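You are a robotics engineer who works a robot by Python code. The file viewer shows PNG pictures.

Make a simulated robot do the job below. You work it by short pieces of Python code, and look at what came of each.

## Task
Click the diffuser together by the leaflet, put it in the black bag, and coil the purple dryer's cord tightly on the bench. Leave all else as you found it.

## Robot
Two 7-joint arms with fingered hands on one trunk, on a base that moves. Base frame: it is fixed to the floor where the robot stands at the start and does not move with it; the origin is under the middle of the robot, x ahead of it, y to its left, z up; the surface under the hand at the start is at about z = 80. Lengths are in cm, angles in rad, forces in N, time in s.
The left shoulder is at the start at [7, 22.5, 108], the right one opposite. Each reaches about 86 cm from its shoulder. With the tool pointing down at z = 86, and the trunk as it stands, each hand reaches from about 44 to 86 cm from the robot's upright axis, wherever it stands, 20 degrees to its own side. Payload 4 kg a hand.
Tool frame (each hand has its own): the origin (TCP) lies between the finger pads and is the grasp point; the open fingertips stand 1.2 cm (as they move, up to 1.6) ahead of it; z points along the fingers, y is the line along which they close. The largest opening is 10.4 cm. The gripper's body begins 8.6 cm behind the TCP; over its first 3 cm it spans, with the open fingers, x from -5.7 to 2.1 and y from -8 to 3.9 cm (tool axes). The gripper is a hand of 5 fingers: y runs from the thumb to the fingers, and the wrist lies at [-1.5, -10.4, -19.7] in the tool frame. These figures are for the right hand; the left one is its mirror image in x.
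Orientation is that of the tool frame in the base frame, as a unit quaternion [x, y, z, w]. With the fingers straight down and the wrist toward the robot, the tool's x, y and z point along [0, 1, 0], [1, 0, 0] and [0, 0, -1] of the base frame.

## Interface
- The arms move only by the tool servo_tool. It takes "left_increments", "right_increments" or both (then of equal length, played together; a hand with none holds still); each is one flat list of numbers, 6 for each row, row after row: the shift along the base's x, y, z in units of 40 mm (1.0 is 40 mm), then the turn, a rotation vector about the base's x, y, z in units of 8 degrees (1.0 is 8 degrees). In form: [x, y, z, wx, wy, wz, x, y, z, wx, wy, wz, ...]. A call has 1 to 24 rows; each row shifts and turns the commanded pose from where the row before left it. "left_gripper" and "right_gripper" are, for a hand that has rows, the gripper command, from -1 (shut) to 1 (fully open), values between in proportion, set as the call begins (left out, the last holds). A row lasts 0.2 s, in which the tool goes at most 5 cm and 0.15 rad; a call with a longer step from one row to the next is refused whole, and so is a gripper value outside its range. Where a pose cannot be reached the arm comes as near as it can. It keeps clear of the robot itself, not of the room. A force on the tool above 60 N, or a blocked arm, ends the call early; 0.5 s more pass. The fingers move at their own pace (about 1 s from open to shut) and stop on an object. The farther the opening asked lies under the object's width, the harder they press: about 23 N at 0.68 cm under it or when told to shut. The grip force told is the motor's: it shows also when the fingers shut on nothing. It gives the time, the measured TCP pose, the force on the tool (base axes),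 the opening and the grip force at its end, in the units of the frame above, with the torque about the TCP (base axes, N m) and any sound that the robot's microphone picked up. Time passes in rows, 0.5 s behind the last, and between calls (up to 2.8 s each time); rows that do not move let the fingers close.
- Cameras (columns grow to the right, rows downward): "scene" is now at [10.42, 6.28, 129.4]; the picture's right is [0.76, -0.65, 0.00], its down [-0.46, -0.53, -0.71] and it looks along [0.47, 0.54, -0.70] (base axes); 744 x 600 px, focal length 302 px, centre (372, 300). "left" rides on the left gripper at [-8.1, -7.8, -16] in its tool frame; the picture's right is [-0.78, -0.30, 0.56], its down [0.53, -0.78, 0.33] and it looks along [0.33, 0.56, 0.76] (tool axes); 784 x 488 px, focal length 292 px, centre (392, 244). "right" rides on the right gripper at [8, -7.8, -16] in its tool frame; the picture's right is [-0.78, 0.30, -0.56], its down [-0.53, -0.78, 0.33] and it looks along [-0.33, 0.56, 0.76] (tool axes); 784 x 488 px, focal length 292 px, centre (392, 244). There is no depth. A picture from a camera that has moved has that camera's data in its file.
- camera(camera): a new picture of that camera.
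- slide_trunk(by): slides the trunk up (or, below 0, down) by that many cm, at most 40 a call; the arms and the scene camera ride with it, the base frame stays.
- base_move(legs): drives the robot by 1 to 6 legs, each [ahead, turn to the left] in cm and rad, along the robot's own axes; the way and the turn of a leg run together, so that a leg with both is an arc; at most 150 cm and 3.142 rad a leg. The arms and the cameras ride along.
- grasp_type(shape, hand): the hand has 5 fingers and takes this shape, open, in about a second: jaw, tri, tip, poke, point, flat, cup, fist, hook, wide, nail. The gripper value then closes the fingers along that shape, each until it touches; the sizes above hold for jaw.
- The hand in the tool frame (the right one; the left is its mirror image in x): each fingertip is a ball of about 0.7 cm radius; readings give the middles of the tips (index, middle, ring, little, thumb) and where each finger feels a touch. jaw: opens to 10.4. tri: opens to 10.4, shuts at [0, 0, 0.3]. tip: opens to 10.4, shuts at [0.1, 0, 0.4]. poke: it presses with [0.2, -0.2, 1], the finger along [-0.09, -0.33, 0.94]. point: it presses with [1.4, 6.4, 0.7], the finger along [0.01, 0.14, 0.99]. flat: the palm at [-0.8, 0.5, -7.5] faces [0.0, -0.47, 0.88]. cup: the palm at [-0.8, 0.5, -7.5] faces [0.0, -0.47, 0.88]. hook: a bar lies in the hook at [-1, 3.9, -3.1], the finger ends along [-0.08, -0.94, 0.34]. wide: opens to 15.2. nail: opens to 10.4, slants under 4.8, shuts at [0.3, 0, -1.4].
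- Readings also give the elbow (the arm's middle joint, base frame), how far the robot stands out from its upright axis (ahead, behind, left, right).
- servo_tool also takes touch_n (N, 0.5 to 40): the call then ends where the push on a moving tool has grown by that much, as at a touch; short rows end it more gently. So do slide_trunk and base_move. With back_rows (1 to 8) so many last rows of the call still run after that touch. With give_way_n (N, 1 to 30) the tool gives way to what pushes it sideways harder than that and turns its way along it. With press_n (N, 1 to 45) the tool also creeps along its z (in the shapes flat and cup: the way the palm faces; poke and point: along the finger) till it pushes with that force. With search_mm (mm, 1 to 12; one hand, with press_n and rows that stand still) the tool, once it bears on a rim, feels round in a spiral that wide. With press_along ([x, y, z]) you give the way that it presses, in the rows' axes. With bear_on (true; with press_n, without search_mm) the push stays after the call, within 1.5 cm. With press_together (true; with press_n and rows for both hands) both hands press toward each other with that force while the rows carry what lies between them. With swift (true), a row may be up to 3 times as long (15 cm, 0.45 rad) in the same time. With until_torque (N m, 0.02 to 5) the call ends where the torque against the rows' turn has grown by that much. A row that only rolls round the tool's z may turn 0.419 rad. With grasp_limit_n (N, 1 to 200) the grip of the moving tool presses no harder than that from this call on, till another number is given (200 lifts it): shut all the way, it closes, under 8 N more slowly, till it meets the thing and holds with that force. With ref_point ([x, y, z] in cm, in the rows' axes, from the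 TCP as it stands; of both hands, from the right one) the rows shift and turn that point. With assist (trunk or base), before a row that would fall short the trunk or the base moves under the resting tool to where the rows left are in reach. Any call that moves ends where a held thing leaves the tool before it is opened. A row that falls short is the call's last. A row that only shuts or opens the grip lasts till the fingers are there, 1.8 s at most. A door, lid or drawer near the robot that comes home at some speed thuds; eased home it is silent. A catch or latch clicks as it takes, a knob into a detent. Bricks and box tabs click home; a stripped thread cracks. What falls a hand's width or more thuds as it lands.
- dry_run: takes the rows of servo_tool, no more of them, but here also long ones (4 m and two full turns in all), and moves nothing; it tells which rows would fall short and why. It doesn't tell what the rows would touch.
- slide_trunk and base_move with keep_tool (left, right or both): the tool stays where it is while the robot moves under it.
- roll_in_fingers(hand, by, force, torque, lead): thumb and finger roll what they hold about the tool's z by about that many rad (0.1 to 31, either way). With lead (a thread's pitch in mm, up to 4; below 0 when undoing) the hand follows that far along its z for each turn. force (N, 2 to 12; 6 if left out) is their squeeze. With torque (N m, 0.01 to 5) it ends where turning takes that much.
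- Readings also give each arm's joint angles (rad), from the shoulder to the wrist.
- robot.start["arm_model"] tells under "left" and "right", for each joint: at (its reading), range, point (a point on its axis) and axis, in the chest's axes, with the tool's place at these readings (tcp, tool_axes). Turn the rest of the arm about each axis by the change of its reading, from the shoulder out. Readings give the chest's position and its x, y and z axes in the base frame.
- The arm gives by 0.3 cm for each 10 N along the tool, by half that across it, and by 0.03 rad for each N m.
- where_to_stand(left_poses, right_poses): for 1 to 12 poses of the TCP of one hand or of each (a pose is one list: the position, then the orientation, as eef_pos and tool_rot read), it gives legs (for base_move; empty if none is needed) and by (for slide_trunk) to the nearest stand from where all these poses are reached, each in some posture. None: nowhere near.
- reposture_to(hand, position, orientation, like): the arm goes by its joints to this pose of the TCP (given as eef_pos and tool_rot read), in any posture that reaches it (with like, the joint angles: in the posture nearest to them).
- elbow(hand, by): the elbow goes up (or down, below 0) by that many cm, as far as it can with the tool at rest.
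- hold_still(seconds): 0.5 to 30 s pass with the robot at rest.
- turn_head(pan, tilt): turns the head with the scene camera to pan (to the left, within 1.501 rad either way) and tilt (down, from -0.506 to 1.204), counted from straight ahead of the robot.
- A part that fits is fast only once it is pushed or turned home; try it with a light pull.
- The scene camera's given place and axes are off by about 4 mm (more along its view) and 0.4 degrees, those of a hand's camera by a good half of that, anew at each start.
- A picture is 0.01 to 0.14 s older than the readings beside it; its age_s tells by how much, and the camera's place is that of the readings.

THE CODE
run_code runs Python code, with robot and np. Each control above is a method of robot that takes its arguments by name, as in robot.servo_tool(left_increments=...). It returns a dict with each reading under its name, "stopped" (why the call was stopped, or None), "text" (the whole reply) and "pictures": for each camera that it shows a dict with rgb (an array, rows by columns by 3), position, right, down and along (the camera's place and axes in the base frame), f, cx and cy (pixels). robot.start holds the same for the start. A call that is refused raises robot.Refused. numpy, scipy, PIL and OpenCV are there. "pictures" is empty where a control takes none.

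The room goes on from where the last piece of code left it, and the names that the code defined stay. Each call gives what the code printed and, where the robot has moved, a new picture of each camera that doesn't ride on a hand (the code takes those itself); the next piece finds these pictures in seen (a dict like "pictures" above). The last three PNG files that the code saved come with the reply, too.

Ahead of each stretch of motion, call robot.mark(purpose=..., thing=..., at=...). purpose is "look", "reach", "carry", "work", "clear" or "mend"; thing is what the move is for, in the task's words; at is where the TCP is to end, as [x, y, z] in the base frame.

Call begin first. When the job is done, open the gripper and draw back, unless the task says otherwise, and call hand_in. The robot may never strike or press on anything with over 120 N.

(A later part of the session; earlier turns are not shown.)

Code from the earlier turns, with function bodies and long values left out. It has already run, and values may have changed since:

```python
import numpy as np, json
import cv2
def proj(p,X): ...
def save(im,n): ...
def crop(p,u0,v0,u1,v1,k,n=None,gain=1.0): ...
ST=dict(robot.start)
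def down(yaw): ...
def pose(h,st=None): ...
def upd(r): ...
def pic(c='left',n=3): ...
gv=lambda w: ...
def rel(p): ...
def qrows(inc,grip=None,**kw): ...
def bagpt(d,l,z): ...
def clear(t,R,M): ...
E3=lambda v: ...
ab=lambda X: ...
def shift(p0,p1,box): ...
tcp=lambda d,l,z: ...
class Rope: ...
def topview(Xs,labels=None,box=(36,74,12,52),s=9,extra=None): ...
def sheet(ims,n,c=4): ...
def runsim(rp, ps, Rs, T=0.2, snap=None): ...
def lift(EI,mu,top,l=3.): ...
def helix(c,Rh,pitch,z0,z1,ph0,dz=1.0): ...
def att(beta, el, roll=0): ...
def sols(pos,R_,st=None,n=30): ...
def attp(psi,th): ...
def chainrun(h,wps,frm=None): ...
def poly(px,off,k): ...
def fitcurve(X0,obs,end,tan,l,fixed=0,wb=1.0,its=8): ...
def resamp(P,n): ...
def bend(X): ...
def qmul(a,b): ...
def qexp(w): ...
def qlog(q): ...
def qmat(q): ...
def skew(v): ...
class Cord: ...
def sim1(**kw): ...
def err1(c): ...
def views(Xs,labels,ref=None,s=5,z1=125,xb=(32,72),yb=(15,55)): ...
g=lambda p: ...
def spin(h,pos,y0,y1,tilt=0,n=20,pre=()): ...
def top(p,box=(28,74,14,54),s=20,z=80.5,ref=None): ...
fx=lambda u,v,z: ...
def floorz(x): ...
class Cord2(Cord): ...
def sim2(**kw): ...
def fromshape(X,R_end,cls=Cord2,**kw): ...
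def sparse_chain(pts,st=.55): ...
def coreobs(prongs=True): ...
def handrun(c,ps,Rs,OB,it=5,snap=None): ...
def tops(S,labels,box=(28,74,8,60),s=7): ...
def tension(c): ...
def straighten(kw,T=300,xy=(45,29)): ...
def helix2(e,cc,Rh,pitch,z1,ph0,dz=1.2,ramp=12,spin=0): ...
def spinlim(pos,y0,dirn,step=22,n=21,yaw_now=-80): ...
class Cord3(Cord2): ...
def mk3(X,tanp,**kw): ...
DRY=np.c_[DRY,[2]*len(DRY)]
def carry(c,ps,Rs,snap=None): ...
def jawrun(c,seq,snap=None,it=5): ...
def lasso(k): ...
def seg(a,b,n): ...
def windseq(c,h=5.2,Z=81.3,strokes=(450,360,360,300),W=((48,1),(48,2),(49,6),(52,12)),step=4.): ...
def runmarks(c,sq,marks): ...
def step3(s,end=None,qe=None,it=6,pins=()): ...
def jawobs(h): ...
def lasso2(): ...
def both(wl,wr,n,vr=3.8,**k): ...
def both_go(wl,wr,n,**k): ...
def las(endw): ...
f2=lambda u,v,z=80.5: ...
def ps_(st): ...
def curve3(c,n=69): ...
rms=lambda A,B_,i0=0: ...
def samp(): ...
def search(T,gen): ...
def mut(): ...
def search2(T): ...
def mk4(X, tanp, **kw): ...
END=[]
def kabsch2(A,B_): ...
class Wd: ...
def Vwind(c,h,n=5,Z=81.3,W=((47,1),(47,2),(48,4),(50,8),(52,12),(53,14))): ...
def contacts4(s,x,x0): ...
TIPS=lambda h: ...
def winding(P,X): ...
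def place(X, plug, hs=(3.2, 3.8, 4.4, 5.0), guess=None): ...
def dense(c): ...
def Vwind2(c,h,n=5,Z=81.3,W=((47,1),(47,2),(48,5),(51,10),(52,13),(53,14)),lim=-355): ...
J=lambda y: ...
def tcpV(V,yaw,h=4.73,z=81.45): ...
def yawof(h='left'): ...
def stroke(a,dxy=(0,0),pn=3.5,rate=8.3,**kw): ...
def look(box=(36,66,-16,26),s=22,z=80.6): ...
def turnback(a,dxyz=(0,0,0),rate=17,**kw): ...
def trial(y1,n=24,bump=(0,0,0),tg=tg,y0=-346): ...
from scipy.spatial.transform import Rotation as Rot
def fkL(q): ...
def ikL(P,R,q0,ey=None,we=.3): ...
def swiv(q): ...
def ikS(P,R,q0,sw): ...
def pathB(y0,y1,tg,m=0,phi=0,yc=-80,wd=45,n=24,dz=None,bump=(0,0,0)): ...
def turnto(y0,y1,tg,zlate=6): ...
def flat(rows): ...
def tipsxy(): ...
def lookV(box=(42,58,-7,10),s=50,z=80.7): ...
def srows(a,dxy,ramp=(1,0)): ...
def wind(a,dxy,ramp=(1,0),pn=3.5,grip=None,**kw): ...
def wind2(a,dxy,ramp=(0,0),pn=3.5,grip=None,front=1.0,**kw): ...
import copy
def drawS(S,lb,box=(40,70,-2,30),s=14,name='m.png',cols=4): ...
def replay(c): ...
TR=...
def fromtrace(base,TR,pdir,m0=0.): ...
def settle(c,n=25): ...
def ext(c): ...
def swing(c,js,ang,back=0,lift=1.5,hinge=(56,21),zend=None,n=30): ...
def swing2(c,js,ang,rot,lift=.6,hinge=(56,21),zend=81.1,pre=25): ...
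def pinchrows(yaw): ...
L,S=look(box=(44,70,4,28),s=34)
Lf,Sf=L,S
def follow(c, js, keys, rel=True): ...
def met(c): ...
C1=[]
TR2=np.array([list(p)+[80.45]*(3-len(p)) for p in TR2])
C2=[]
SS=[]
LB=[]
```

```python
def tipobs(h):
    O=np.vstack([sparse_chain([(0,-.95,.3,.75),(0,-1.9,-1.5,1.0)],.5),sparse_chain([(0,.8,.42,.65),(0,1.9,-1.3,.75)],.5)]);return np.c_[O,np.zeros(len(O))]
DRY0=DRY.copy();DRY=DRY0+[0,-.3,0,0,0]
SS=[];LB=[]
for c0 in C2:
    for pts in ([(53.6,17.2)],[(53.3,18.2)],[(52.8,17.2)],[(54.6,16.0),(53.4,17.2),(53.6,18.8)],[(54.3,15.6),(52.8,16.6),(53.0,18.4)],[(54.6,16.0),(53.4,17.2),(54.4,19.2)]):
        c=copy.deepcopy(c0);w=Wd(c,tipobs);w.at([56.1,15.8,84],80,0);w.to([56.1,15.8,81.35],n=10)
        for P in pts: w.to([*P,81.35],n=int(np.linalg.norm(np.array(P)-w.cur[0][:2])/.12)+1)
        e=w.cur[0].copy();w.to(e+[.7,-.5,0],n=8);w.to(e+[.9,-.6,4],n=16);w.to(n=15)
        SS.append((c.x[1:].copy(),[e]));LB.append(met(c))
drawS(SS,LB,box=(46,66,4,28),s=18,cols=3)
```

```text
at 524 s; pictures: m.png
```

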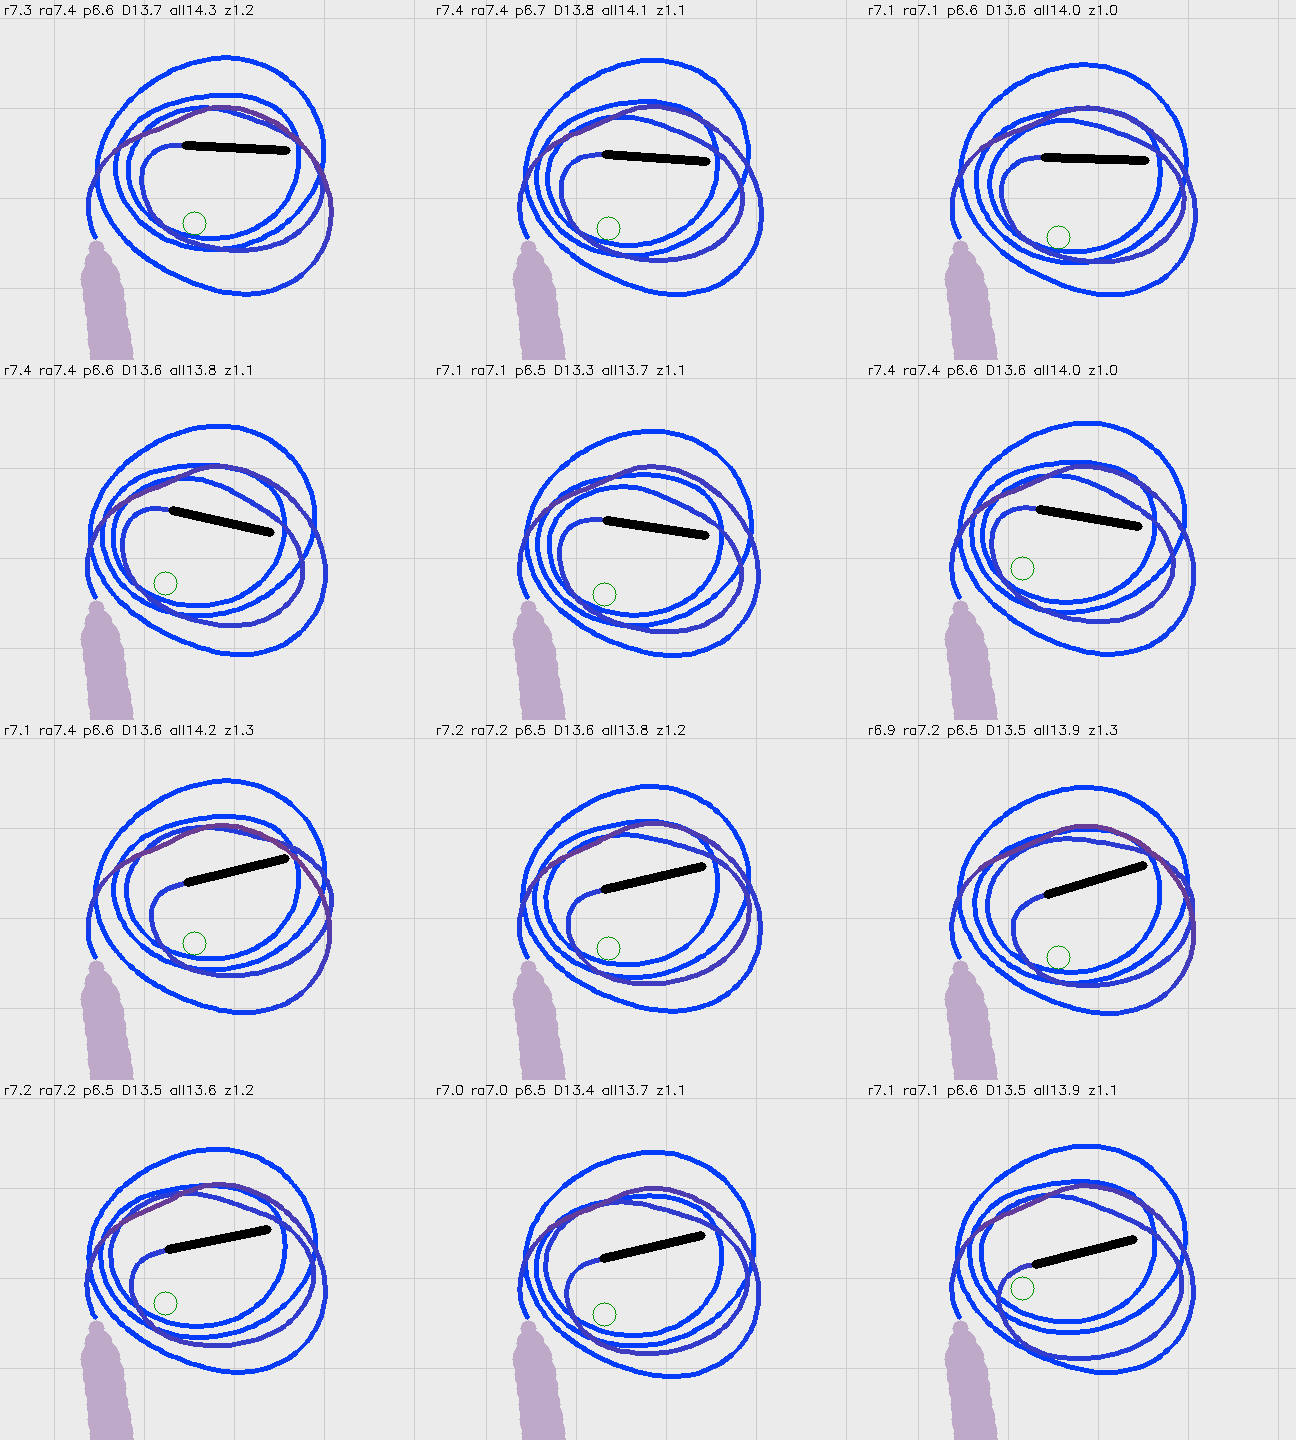

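```python
p0,R0=pose('left');R1=attp(72,-4);tgt=np.array([56.2,16.0,82.9])
rv=(R1*R0.inv()).as_rotvec(degrees=True);d=tgt-p0;print(rv,R1.apply([1,0,0]))
fx=[.1,.22,.26,.22,.14,.06,0];fz=[0,.03,.1,.18,.25,.26,.18]
rows=[[d[0]*u,d[1]*u,d[2]*v,*(rv*u)] for u,v in zip(fx,fz)]
t=robot.dry_run(left_increments=flat(rows))['text'];print(t[:260])
if 'every row' in t and R1.apply([1,0,0])[2]>0:
    robot.mark(purpose='mend',thing="purple dryer's cord",at=[56.2,16.0,81.4])
    r=qrows(rows,grip=gv(0.3))
    Lg=pic('left',6);box=(47,65,7,25);s=50;im=top(Lg,box,s,80.7);x0,x1,y0_,y1=box
    for P in tipsxy()[[0,4]]: cv2.circle(im,(int((y1-P[1])*s),int((x1-P[0])*s)),int(.7*s),(255,0,0),1)
    im2=top(Lf,box,s,80.7)
    for P in tipsxy()[[0,4]]: cv2.circle(im2,(int((y1-P[1])*s),int((x1-P[0])*s)),int(.7*s),(255,0,0),1)
    save(np.hstack([im,im2]),'b.png');print(tipsxy())
```

```text
[2.53 6.71 3.91] [-0.95  0.31  0.07]
every row is in reach
left fingertips at the last pose, as now bent (base frame): [[56.6, 17.7, 82.5], [55.5, 15.9, 87.7], [53.9, 16.0, 88.6], [52.8, 16.2, 89.3], [55.5, 14.1, 82.6]]
t=525.4 pos=[56.26, 16.01, 82.84] F=[0.7, 0.1, 0.7] w=0.18 gf=0.0 []
[[56.57 16.75 82.43]
 [55.65 15.96 87.76]
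 [54.02 16.03 88.64]
 [52.99 16.06 89.32]
 [55.89 15.06 82.51]]
at 525 s; pictures: scene, b.png
```

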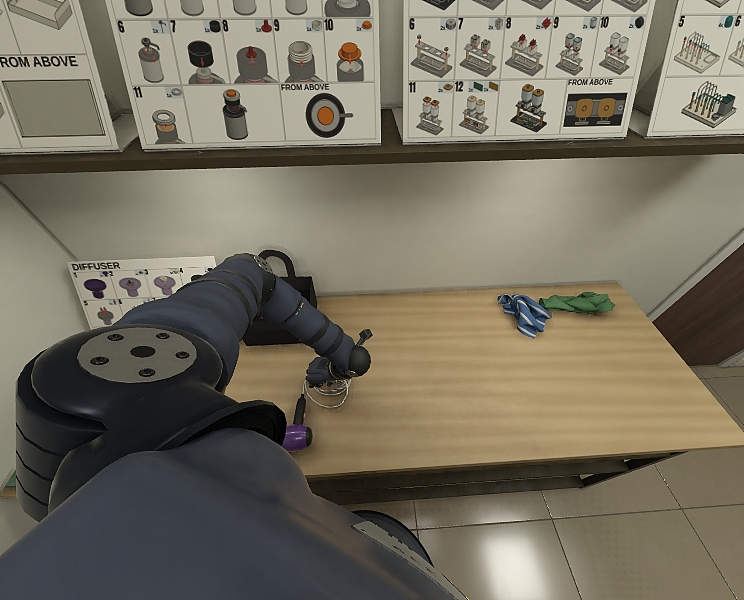

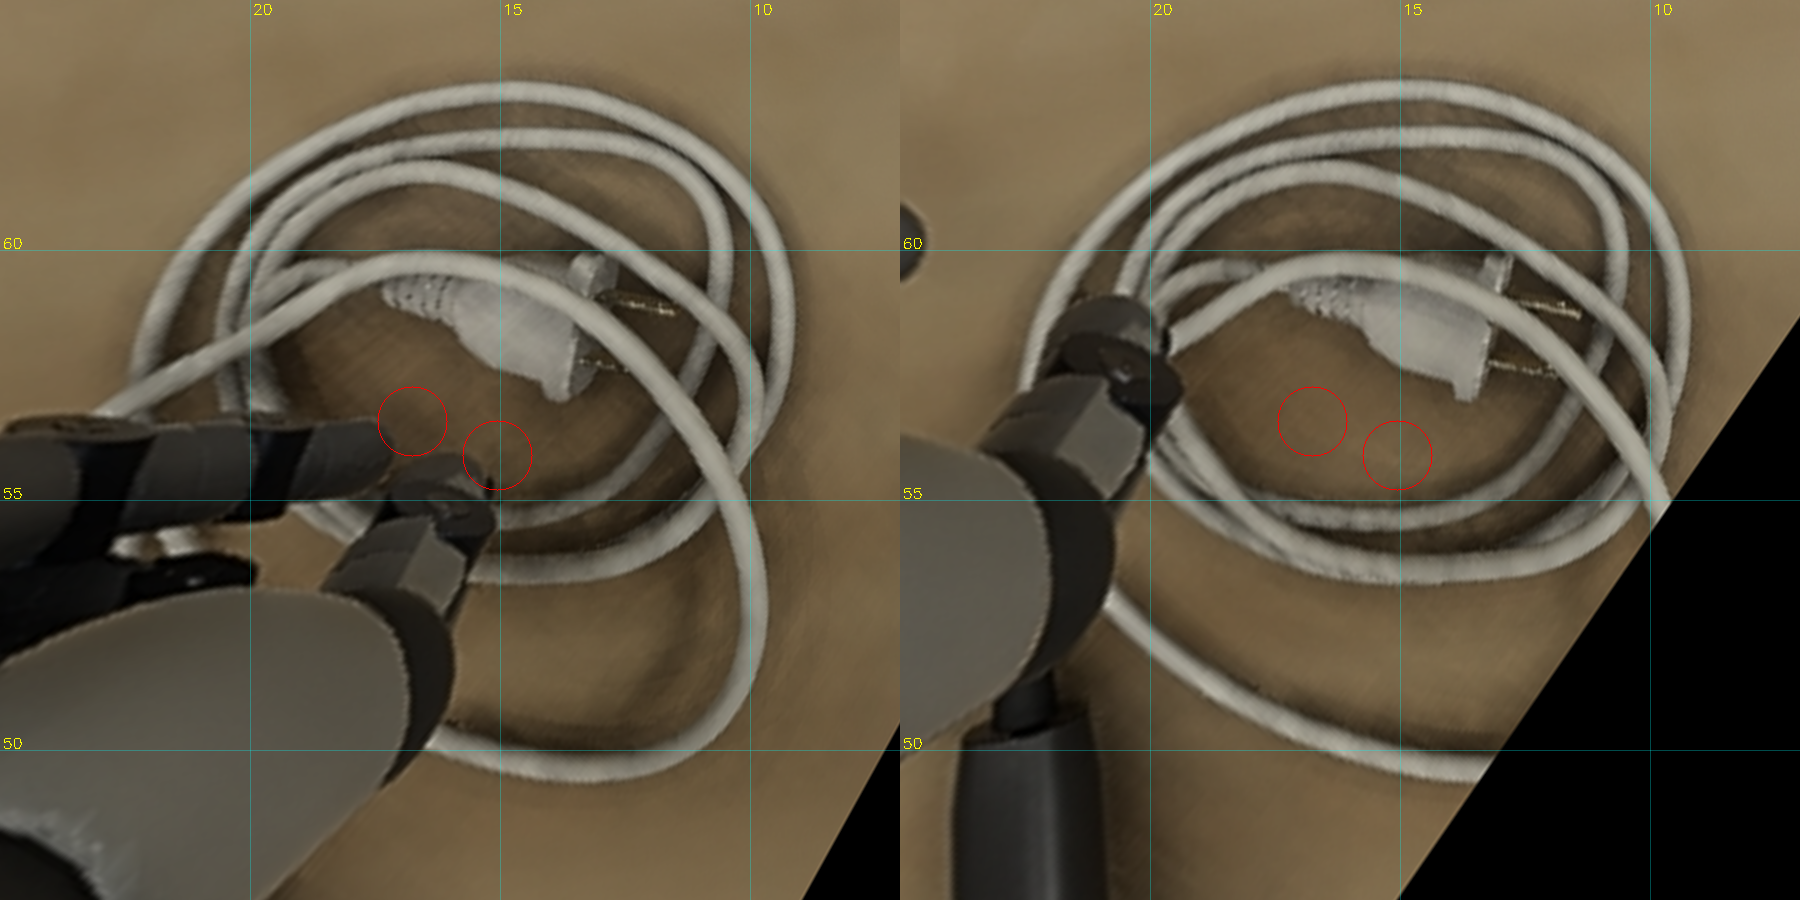

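```python
r=qrows([[0,0,-.5],[0,0,-.4],[0,0,-.3],[0,0,-.2],[0,0,-.2],[0,0,-.1]],touch_n=2.0)
robot.mark(purpose='mend',thing="purple dryer's cord",at=[53.0,18.1,81.35])
r=qrows([[-.35,-.05,0],[-.6,-.1,0],[-.65,-.05,0],[-.6,.15,0],[-.55,.3,0],[-.4,.45,0],[-.15,.55,0],[0,.5,0],[.05,.3,0]],press_n=1.5,press_along=[0,0,-1])
L,S=look(box=(44,68,4,28),s=36)
```

```text
t=527.3 pos=[56.15, 15.92, 81.24] F=[-0.3, 0.1, 0.2] w=0.38 gf=0.1 ['left_touch: [[-0.35, 1.09, 1.21], -, -, -, -]', "stopped in row 6 (left hand): the force on the tool changed by as much as was asked; the commanded pose now lies on the row's line, as far along as the tool got"]
t=529.5 pos=[52.88, 18.04, 81.18] F=[-0.5, -0.5, 0.7] w=0.39 gf=0.0 ['left_touch: [-, -, -, -, [-0.28, -1.39, 1.21]]']
at 529 s; pictures: scene, b.png, a.png
```

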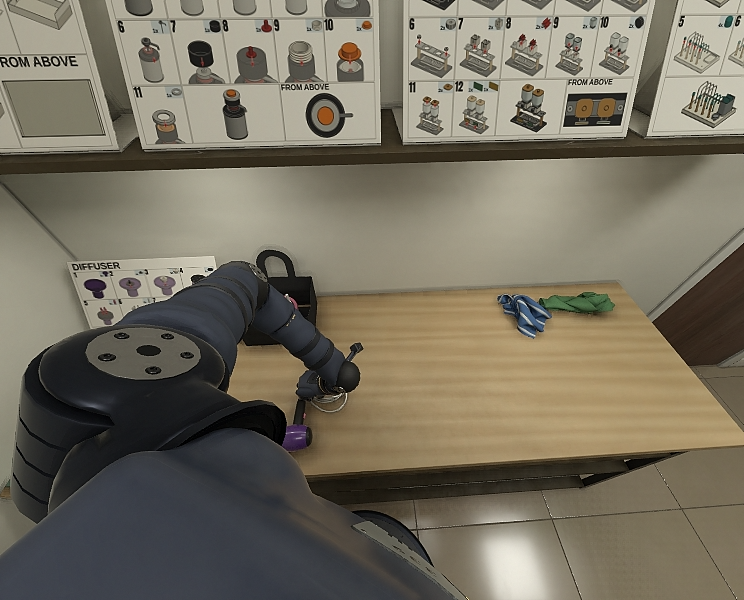

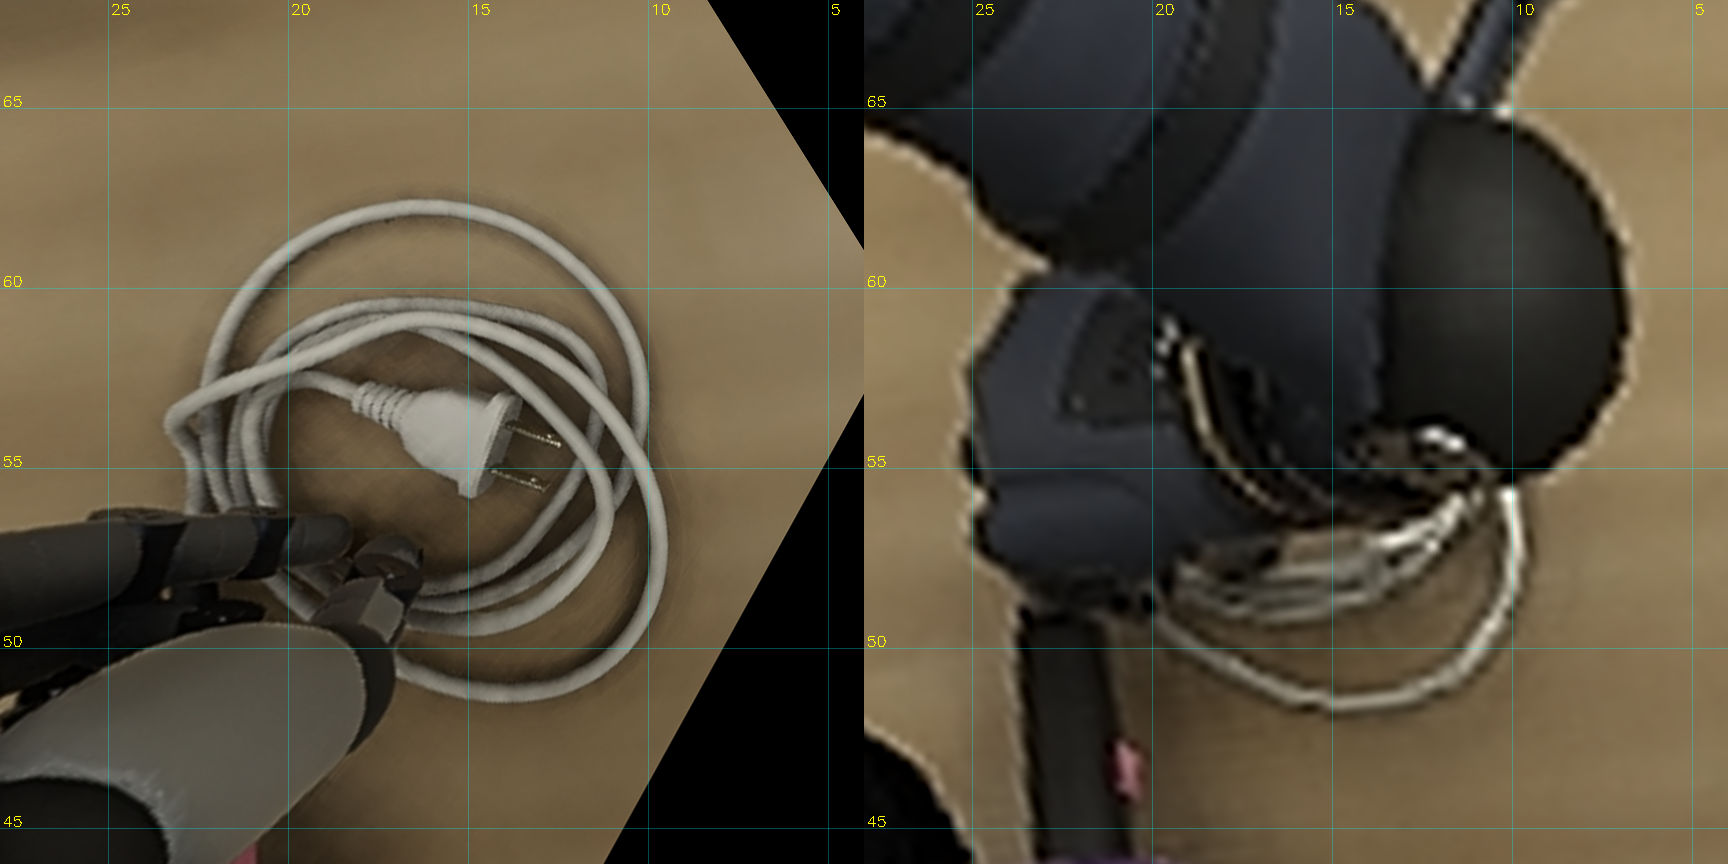

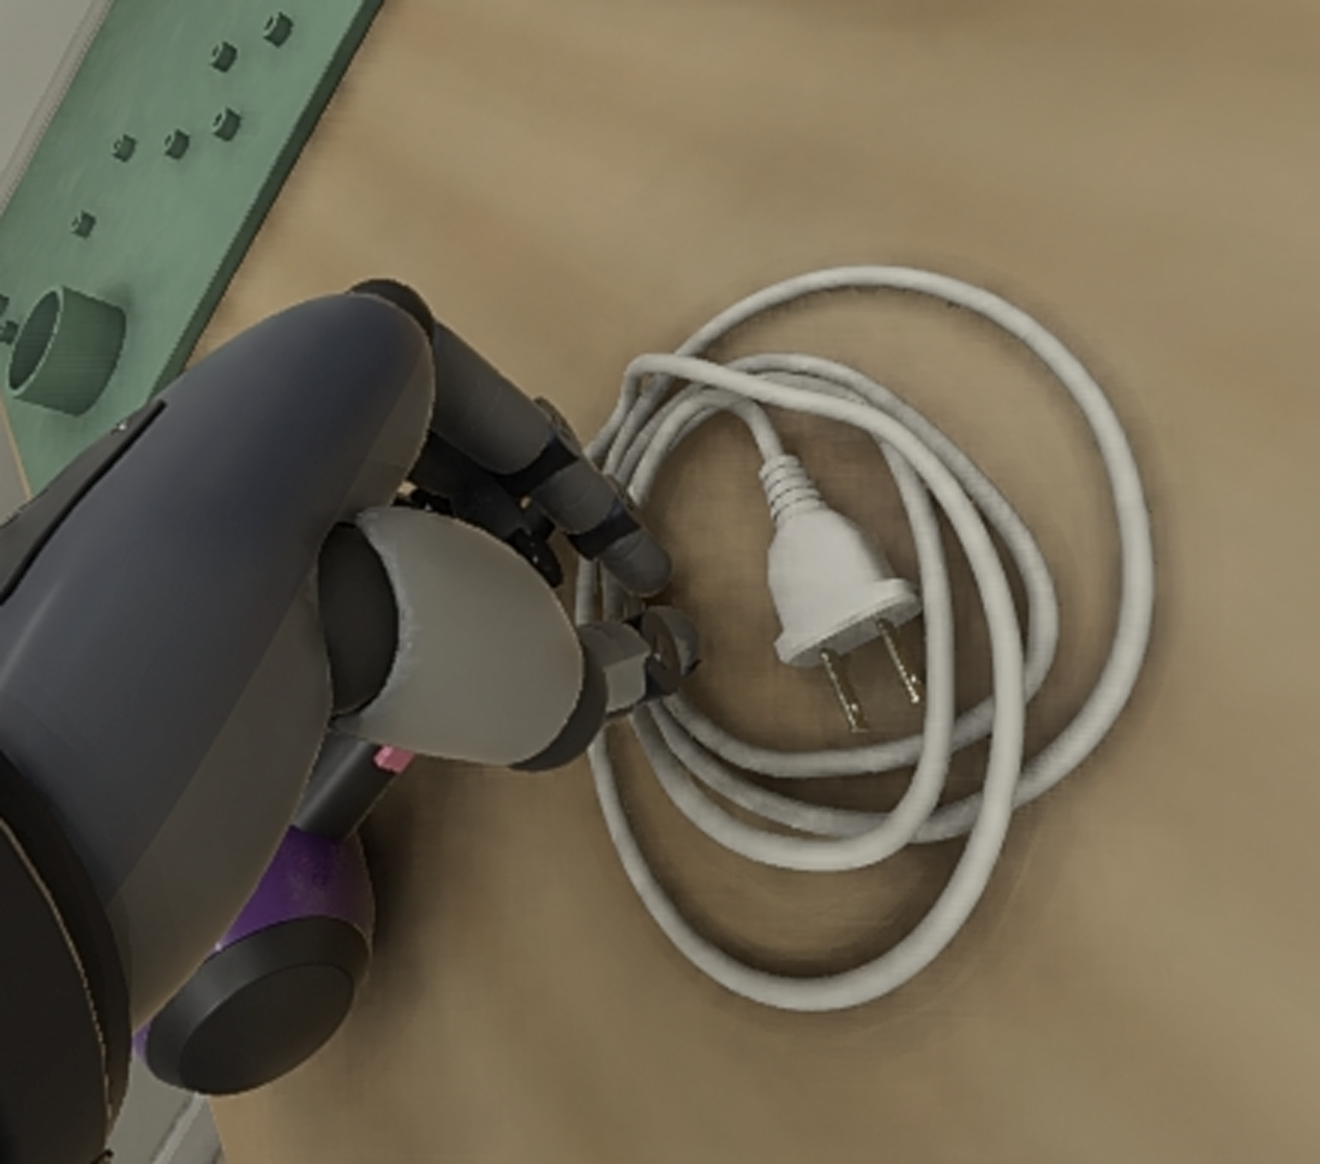

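```python
robot.mark(purpose='clear',thing="purple dryer's cord",at=[53.9,17.3,86.5])
r=qrows([[.35,-.25,.05],[.45,-.3,.25],[.15,-.1,.8],[0,0,1.3],[0,0,1.6],[0,0,1.2]])
L,S=look(box=(44,68,4,28),s=36)
```

```text
t=531.0 pos=[53.81, 17.18, 86.5] F=[-0.2, 0.3, 0.0] w=0.38 gf=0.1 []
at 531 s; pictures: scene, b.png, a.png
```

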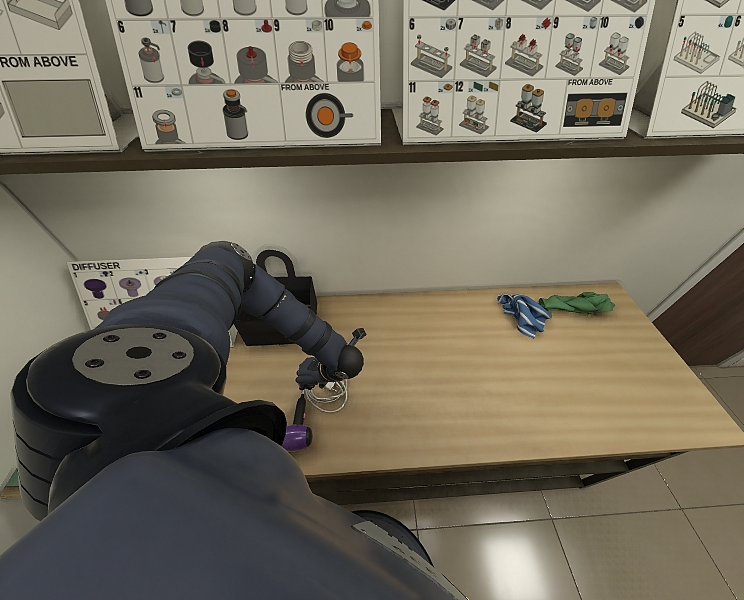

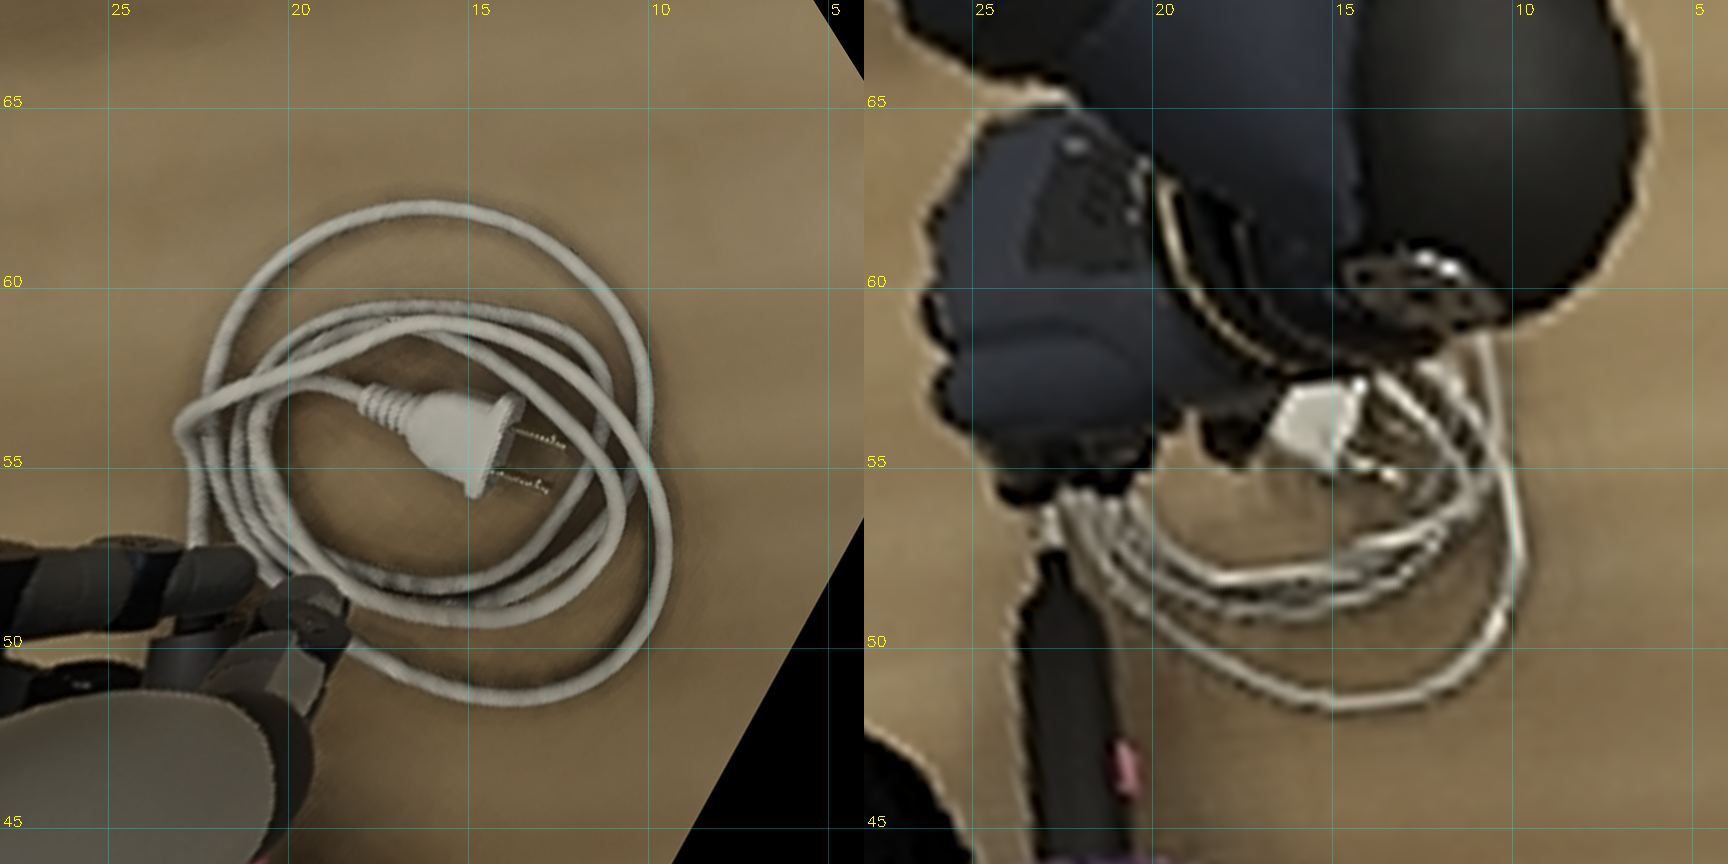

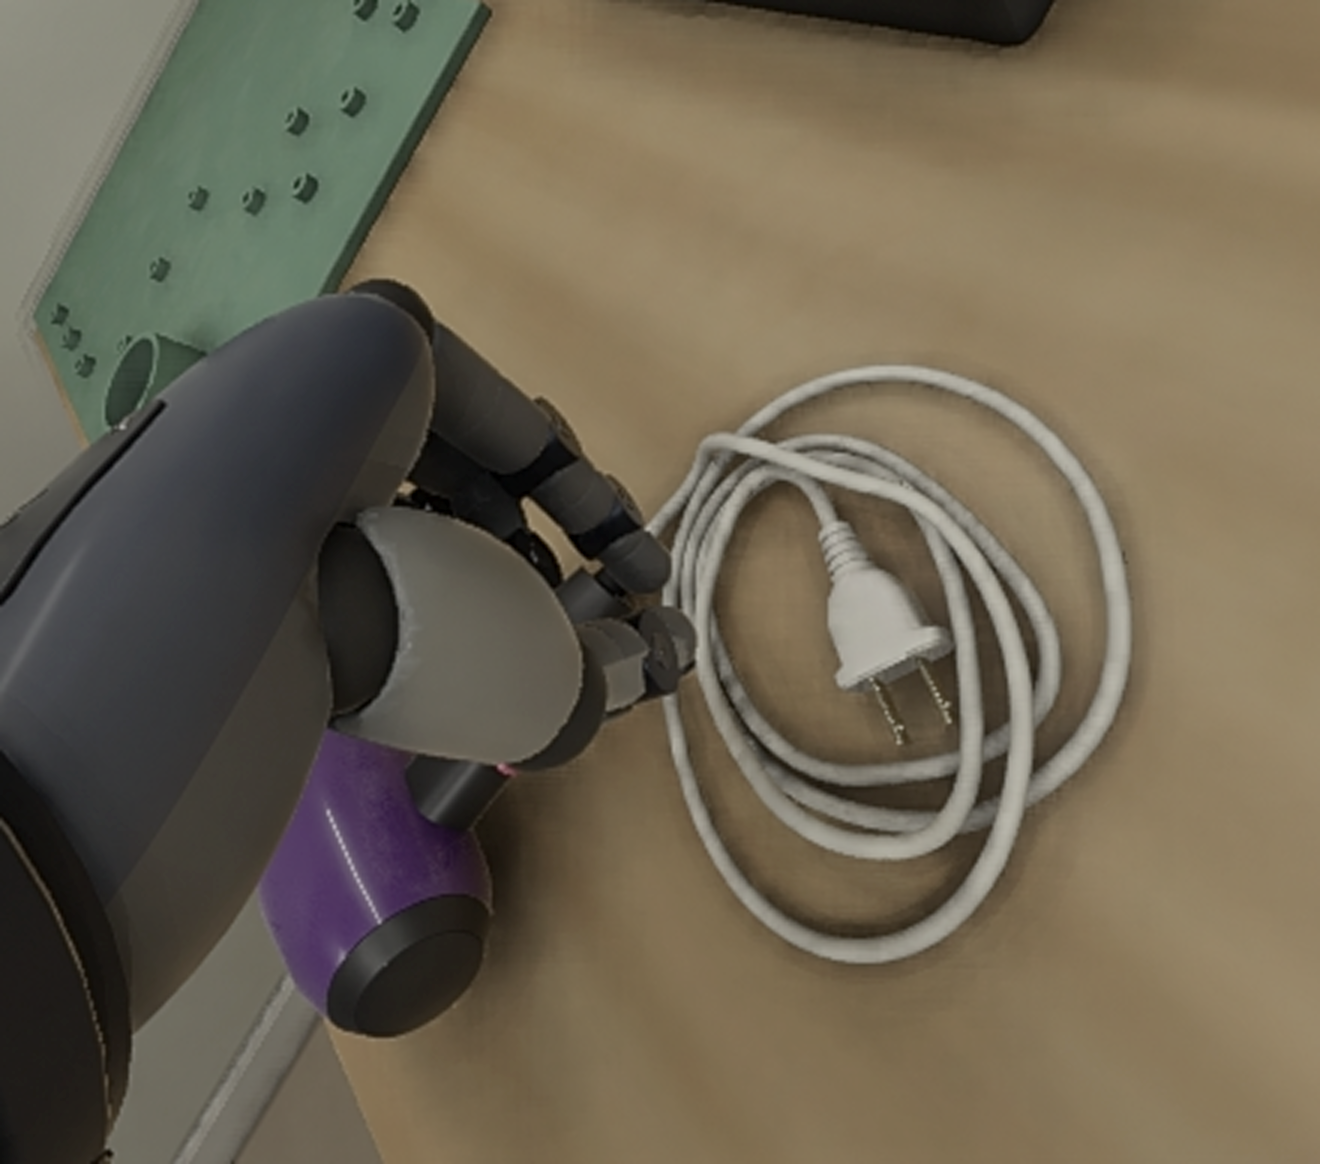

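```python
p0,R0=pose('left');tgt=np.array([47,-4,100.]);R1=down(115);rv=(R1*R0.inv()).as_rotvec(degrees=True);d=tgt-p0
fx=np.array([0,.02,.06,.11,.15,.17,.17,.15,.11,.06]);fz=np.array([.1,.16,.18,.16,.13,.1,.08,.05,.03,.01]);fx/=fx.sum();fz/=fz.sum()
rows=[[d[0]*u,d[1]*u,d[2]*v,*(rv*u)] for u,v in zip(fx,fz)]
t=robot.dry_run(left_increments=flat(rows))['text'];print(t[:200])
if 'every row' in t:
    robot.mark(purpose='clear',thing="purple dryer's cord",at=[47,-4,100])
    r=qrows(rows,grip=1.0);print(ST['left_elbow'])
    L=pic('left',6);S=pic('scene',8)
    save(np.hstack([top(L,(33,68,2,34),26,80.6),top(S,(33,68,2,34),26,80.6)]),'b.png');save(L['rgb'],'a.png')
```

```text
every row is in reach
left fingertips at the last pose, as now bent (base frame): [[46.7, -3.0, 99.5], [46.3, -4.5, 104.7], [45.0, -5.5, 105.5], [44.1, -6.2, 106.1], [47.4, -4.7, 99.6]]
t=533.4 pos=[47.12, -3.86, 99.92] F=[0.3, -0.2, -0.3] w=9.43 gf=0.0 []
[54.01, 14.82, 130.26]
at 537 s; pictures: scene, b.png, a.png
```

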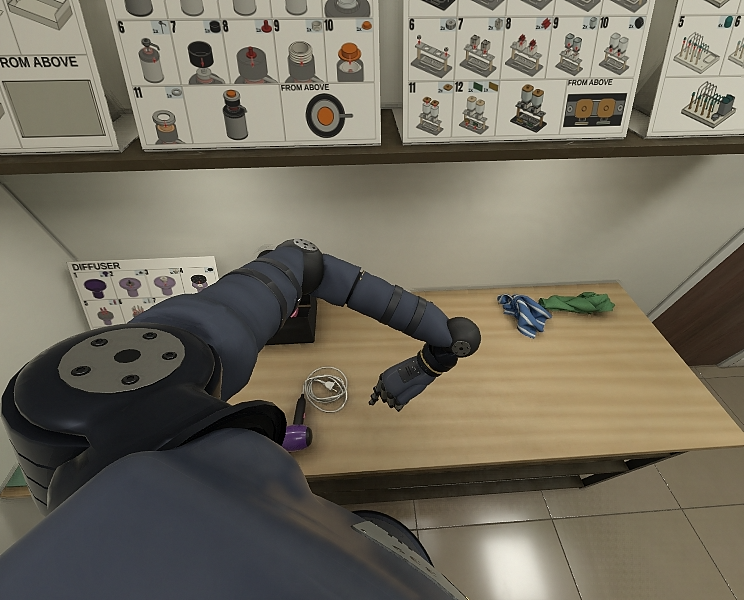

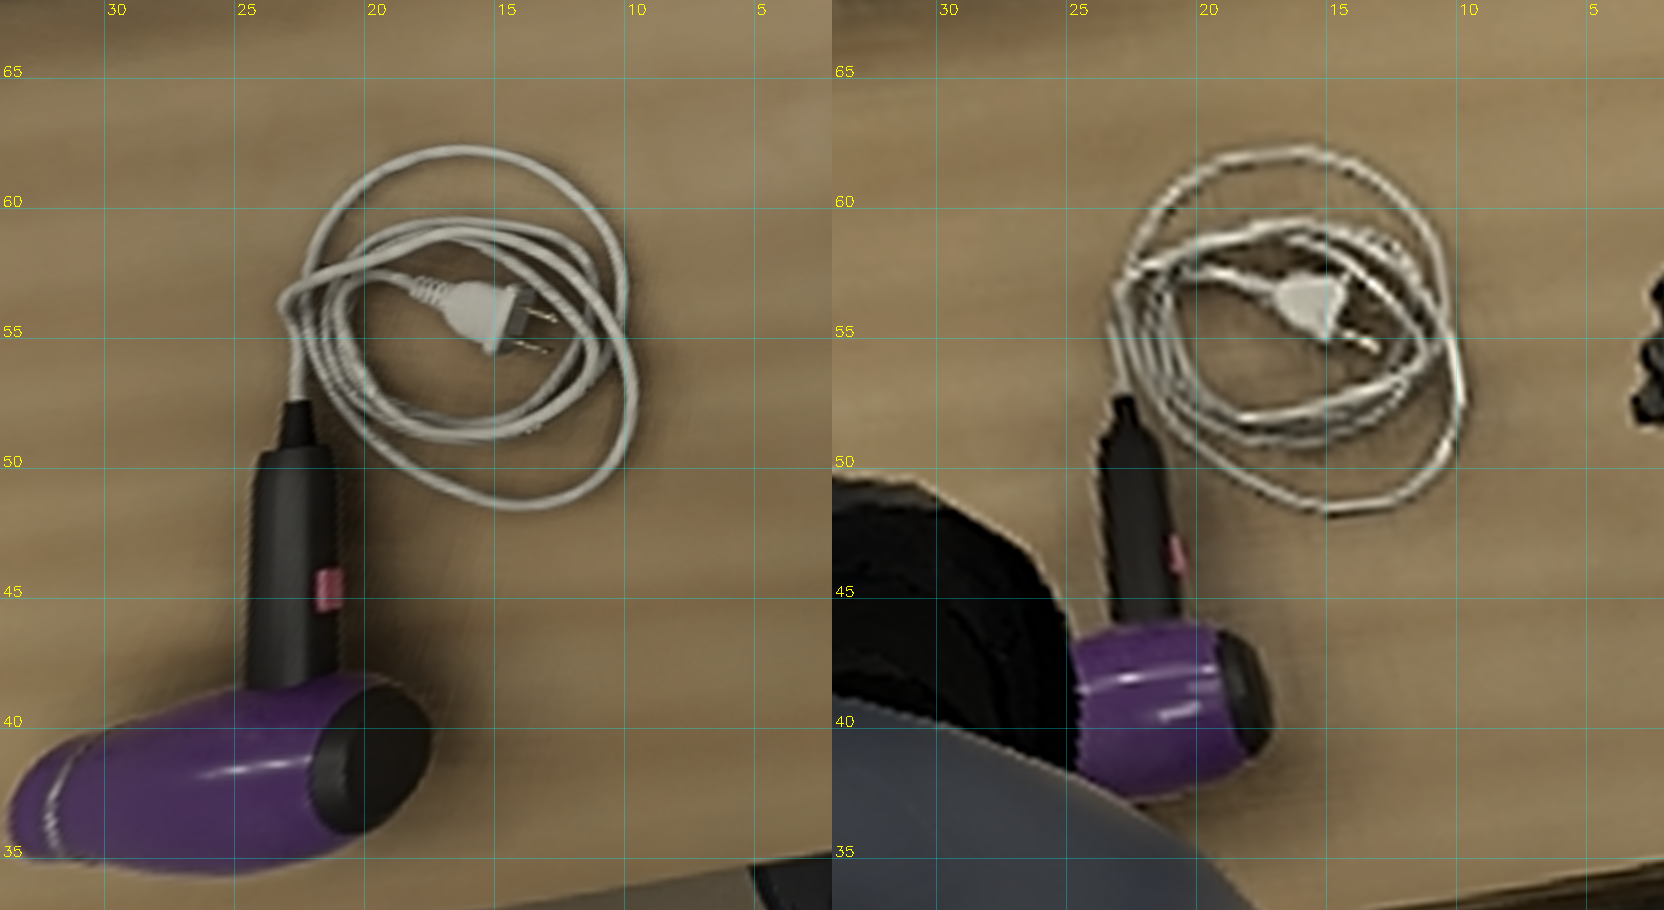

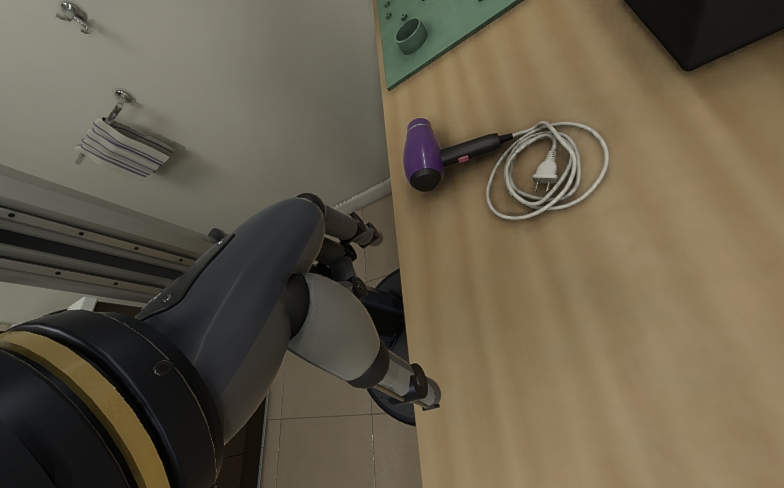

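```python
r=upd(robot.hold_still(seconds=4));print(ST['left_gripper_width'],ST['right_gripper_width'],r.get('heard'))
L3=pic('left',6);S3=pic('scene',8)
save(np.hstack([top(L,(44,66,6,28),36,80.6),top(L3,(44,66,6,28),36,80.6)]),'b.png')
print('bag corner px (expected, see crop):',proj(rel(L3),np.array([71.1,23.7,80.2])))
crop(S3,50,220,400,480,4,'a.png',1.4)
```

```text
9.58 10.38 None
bag corner px (expected, see crop): [689.01  68.8 ]
at 547 s; pictures: scene, b.png, a.png
```

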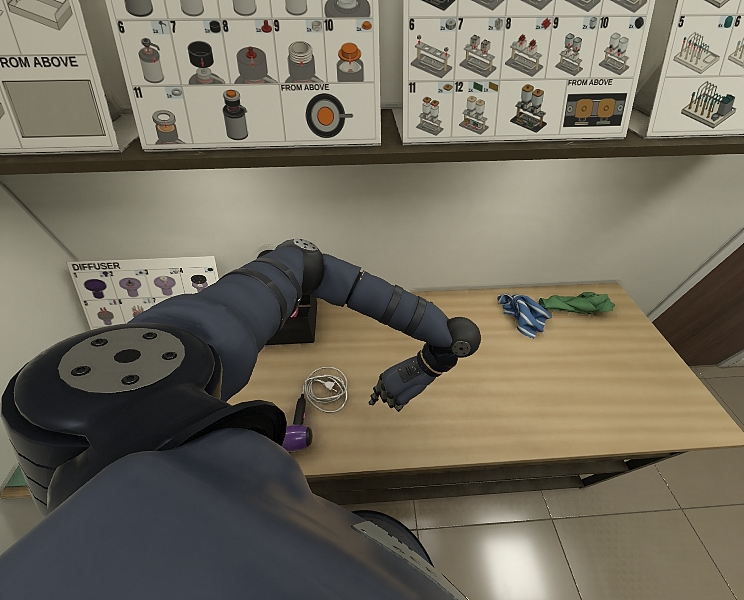

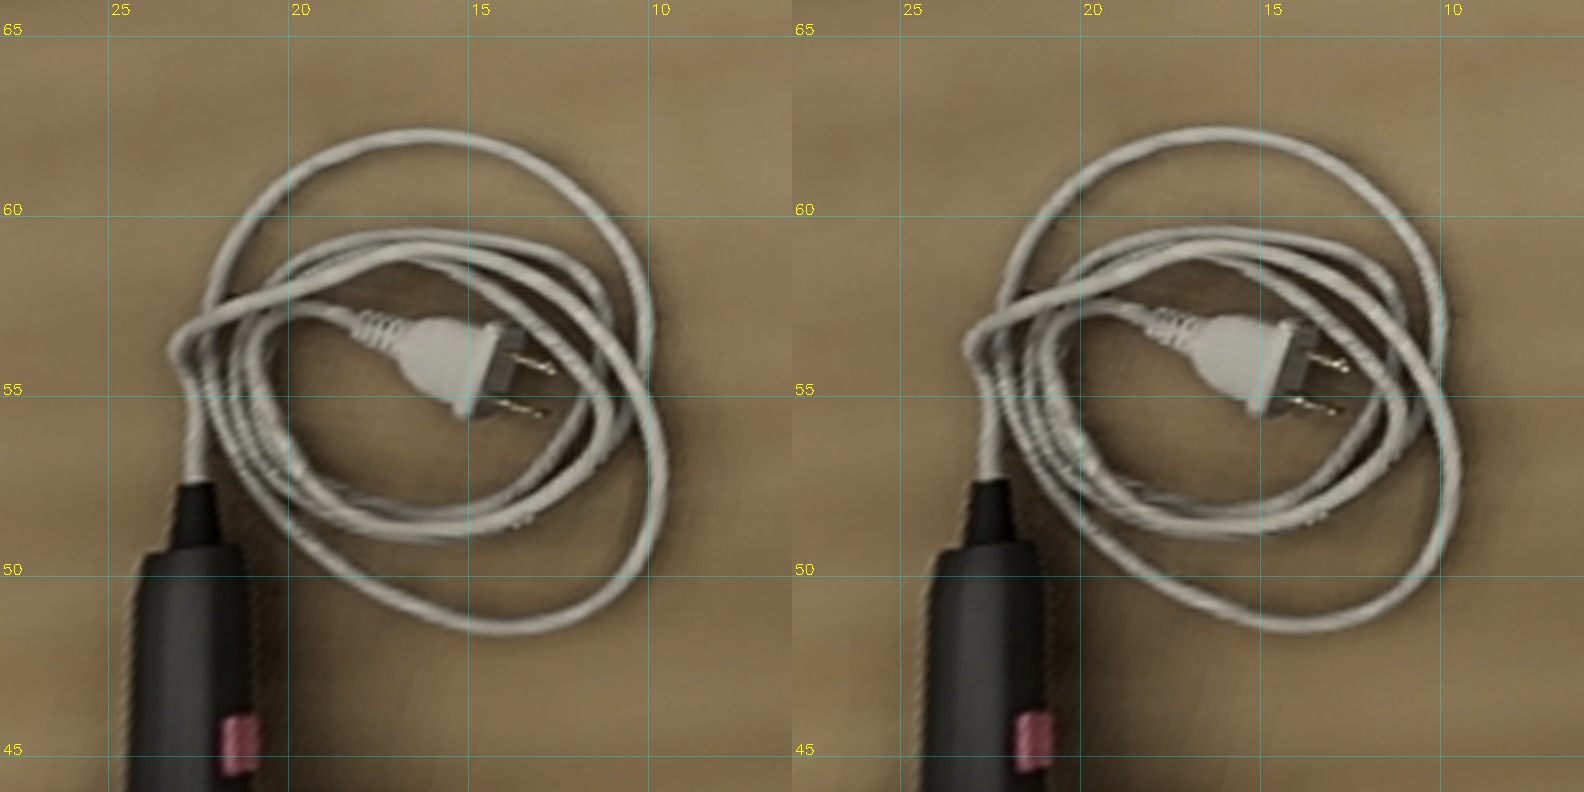

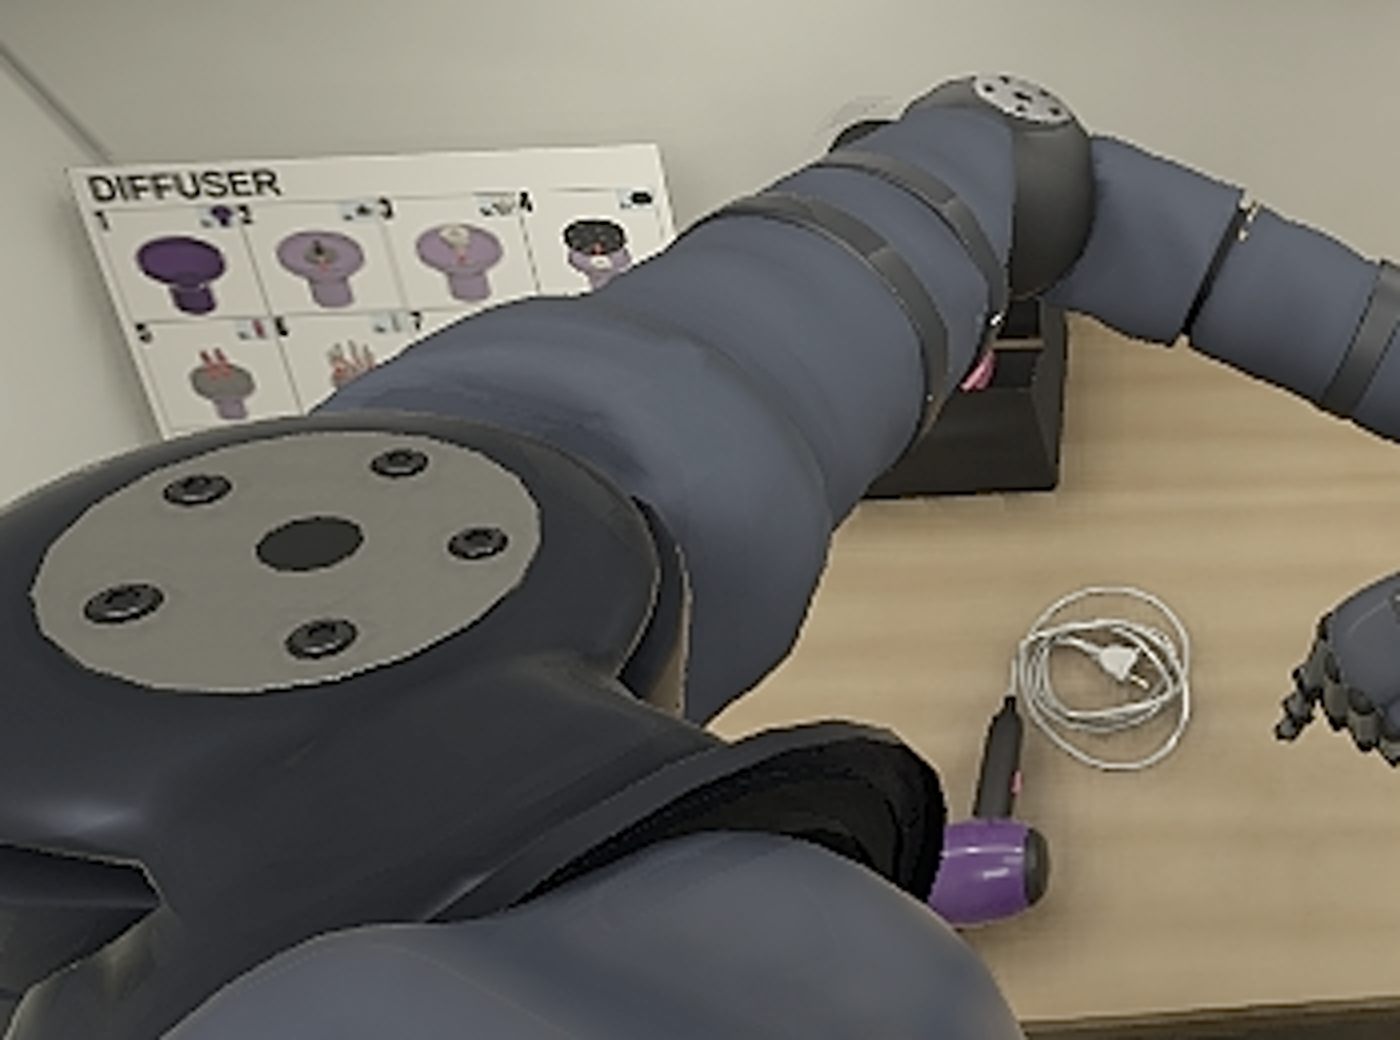

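Request:
hand_in()

```text
Handed in.
```

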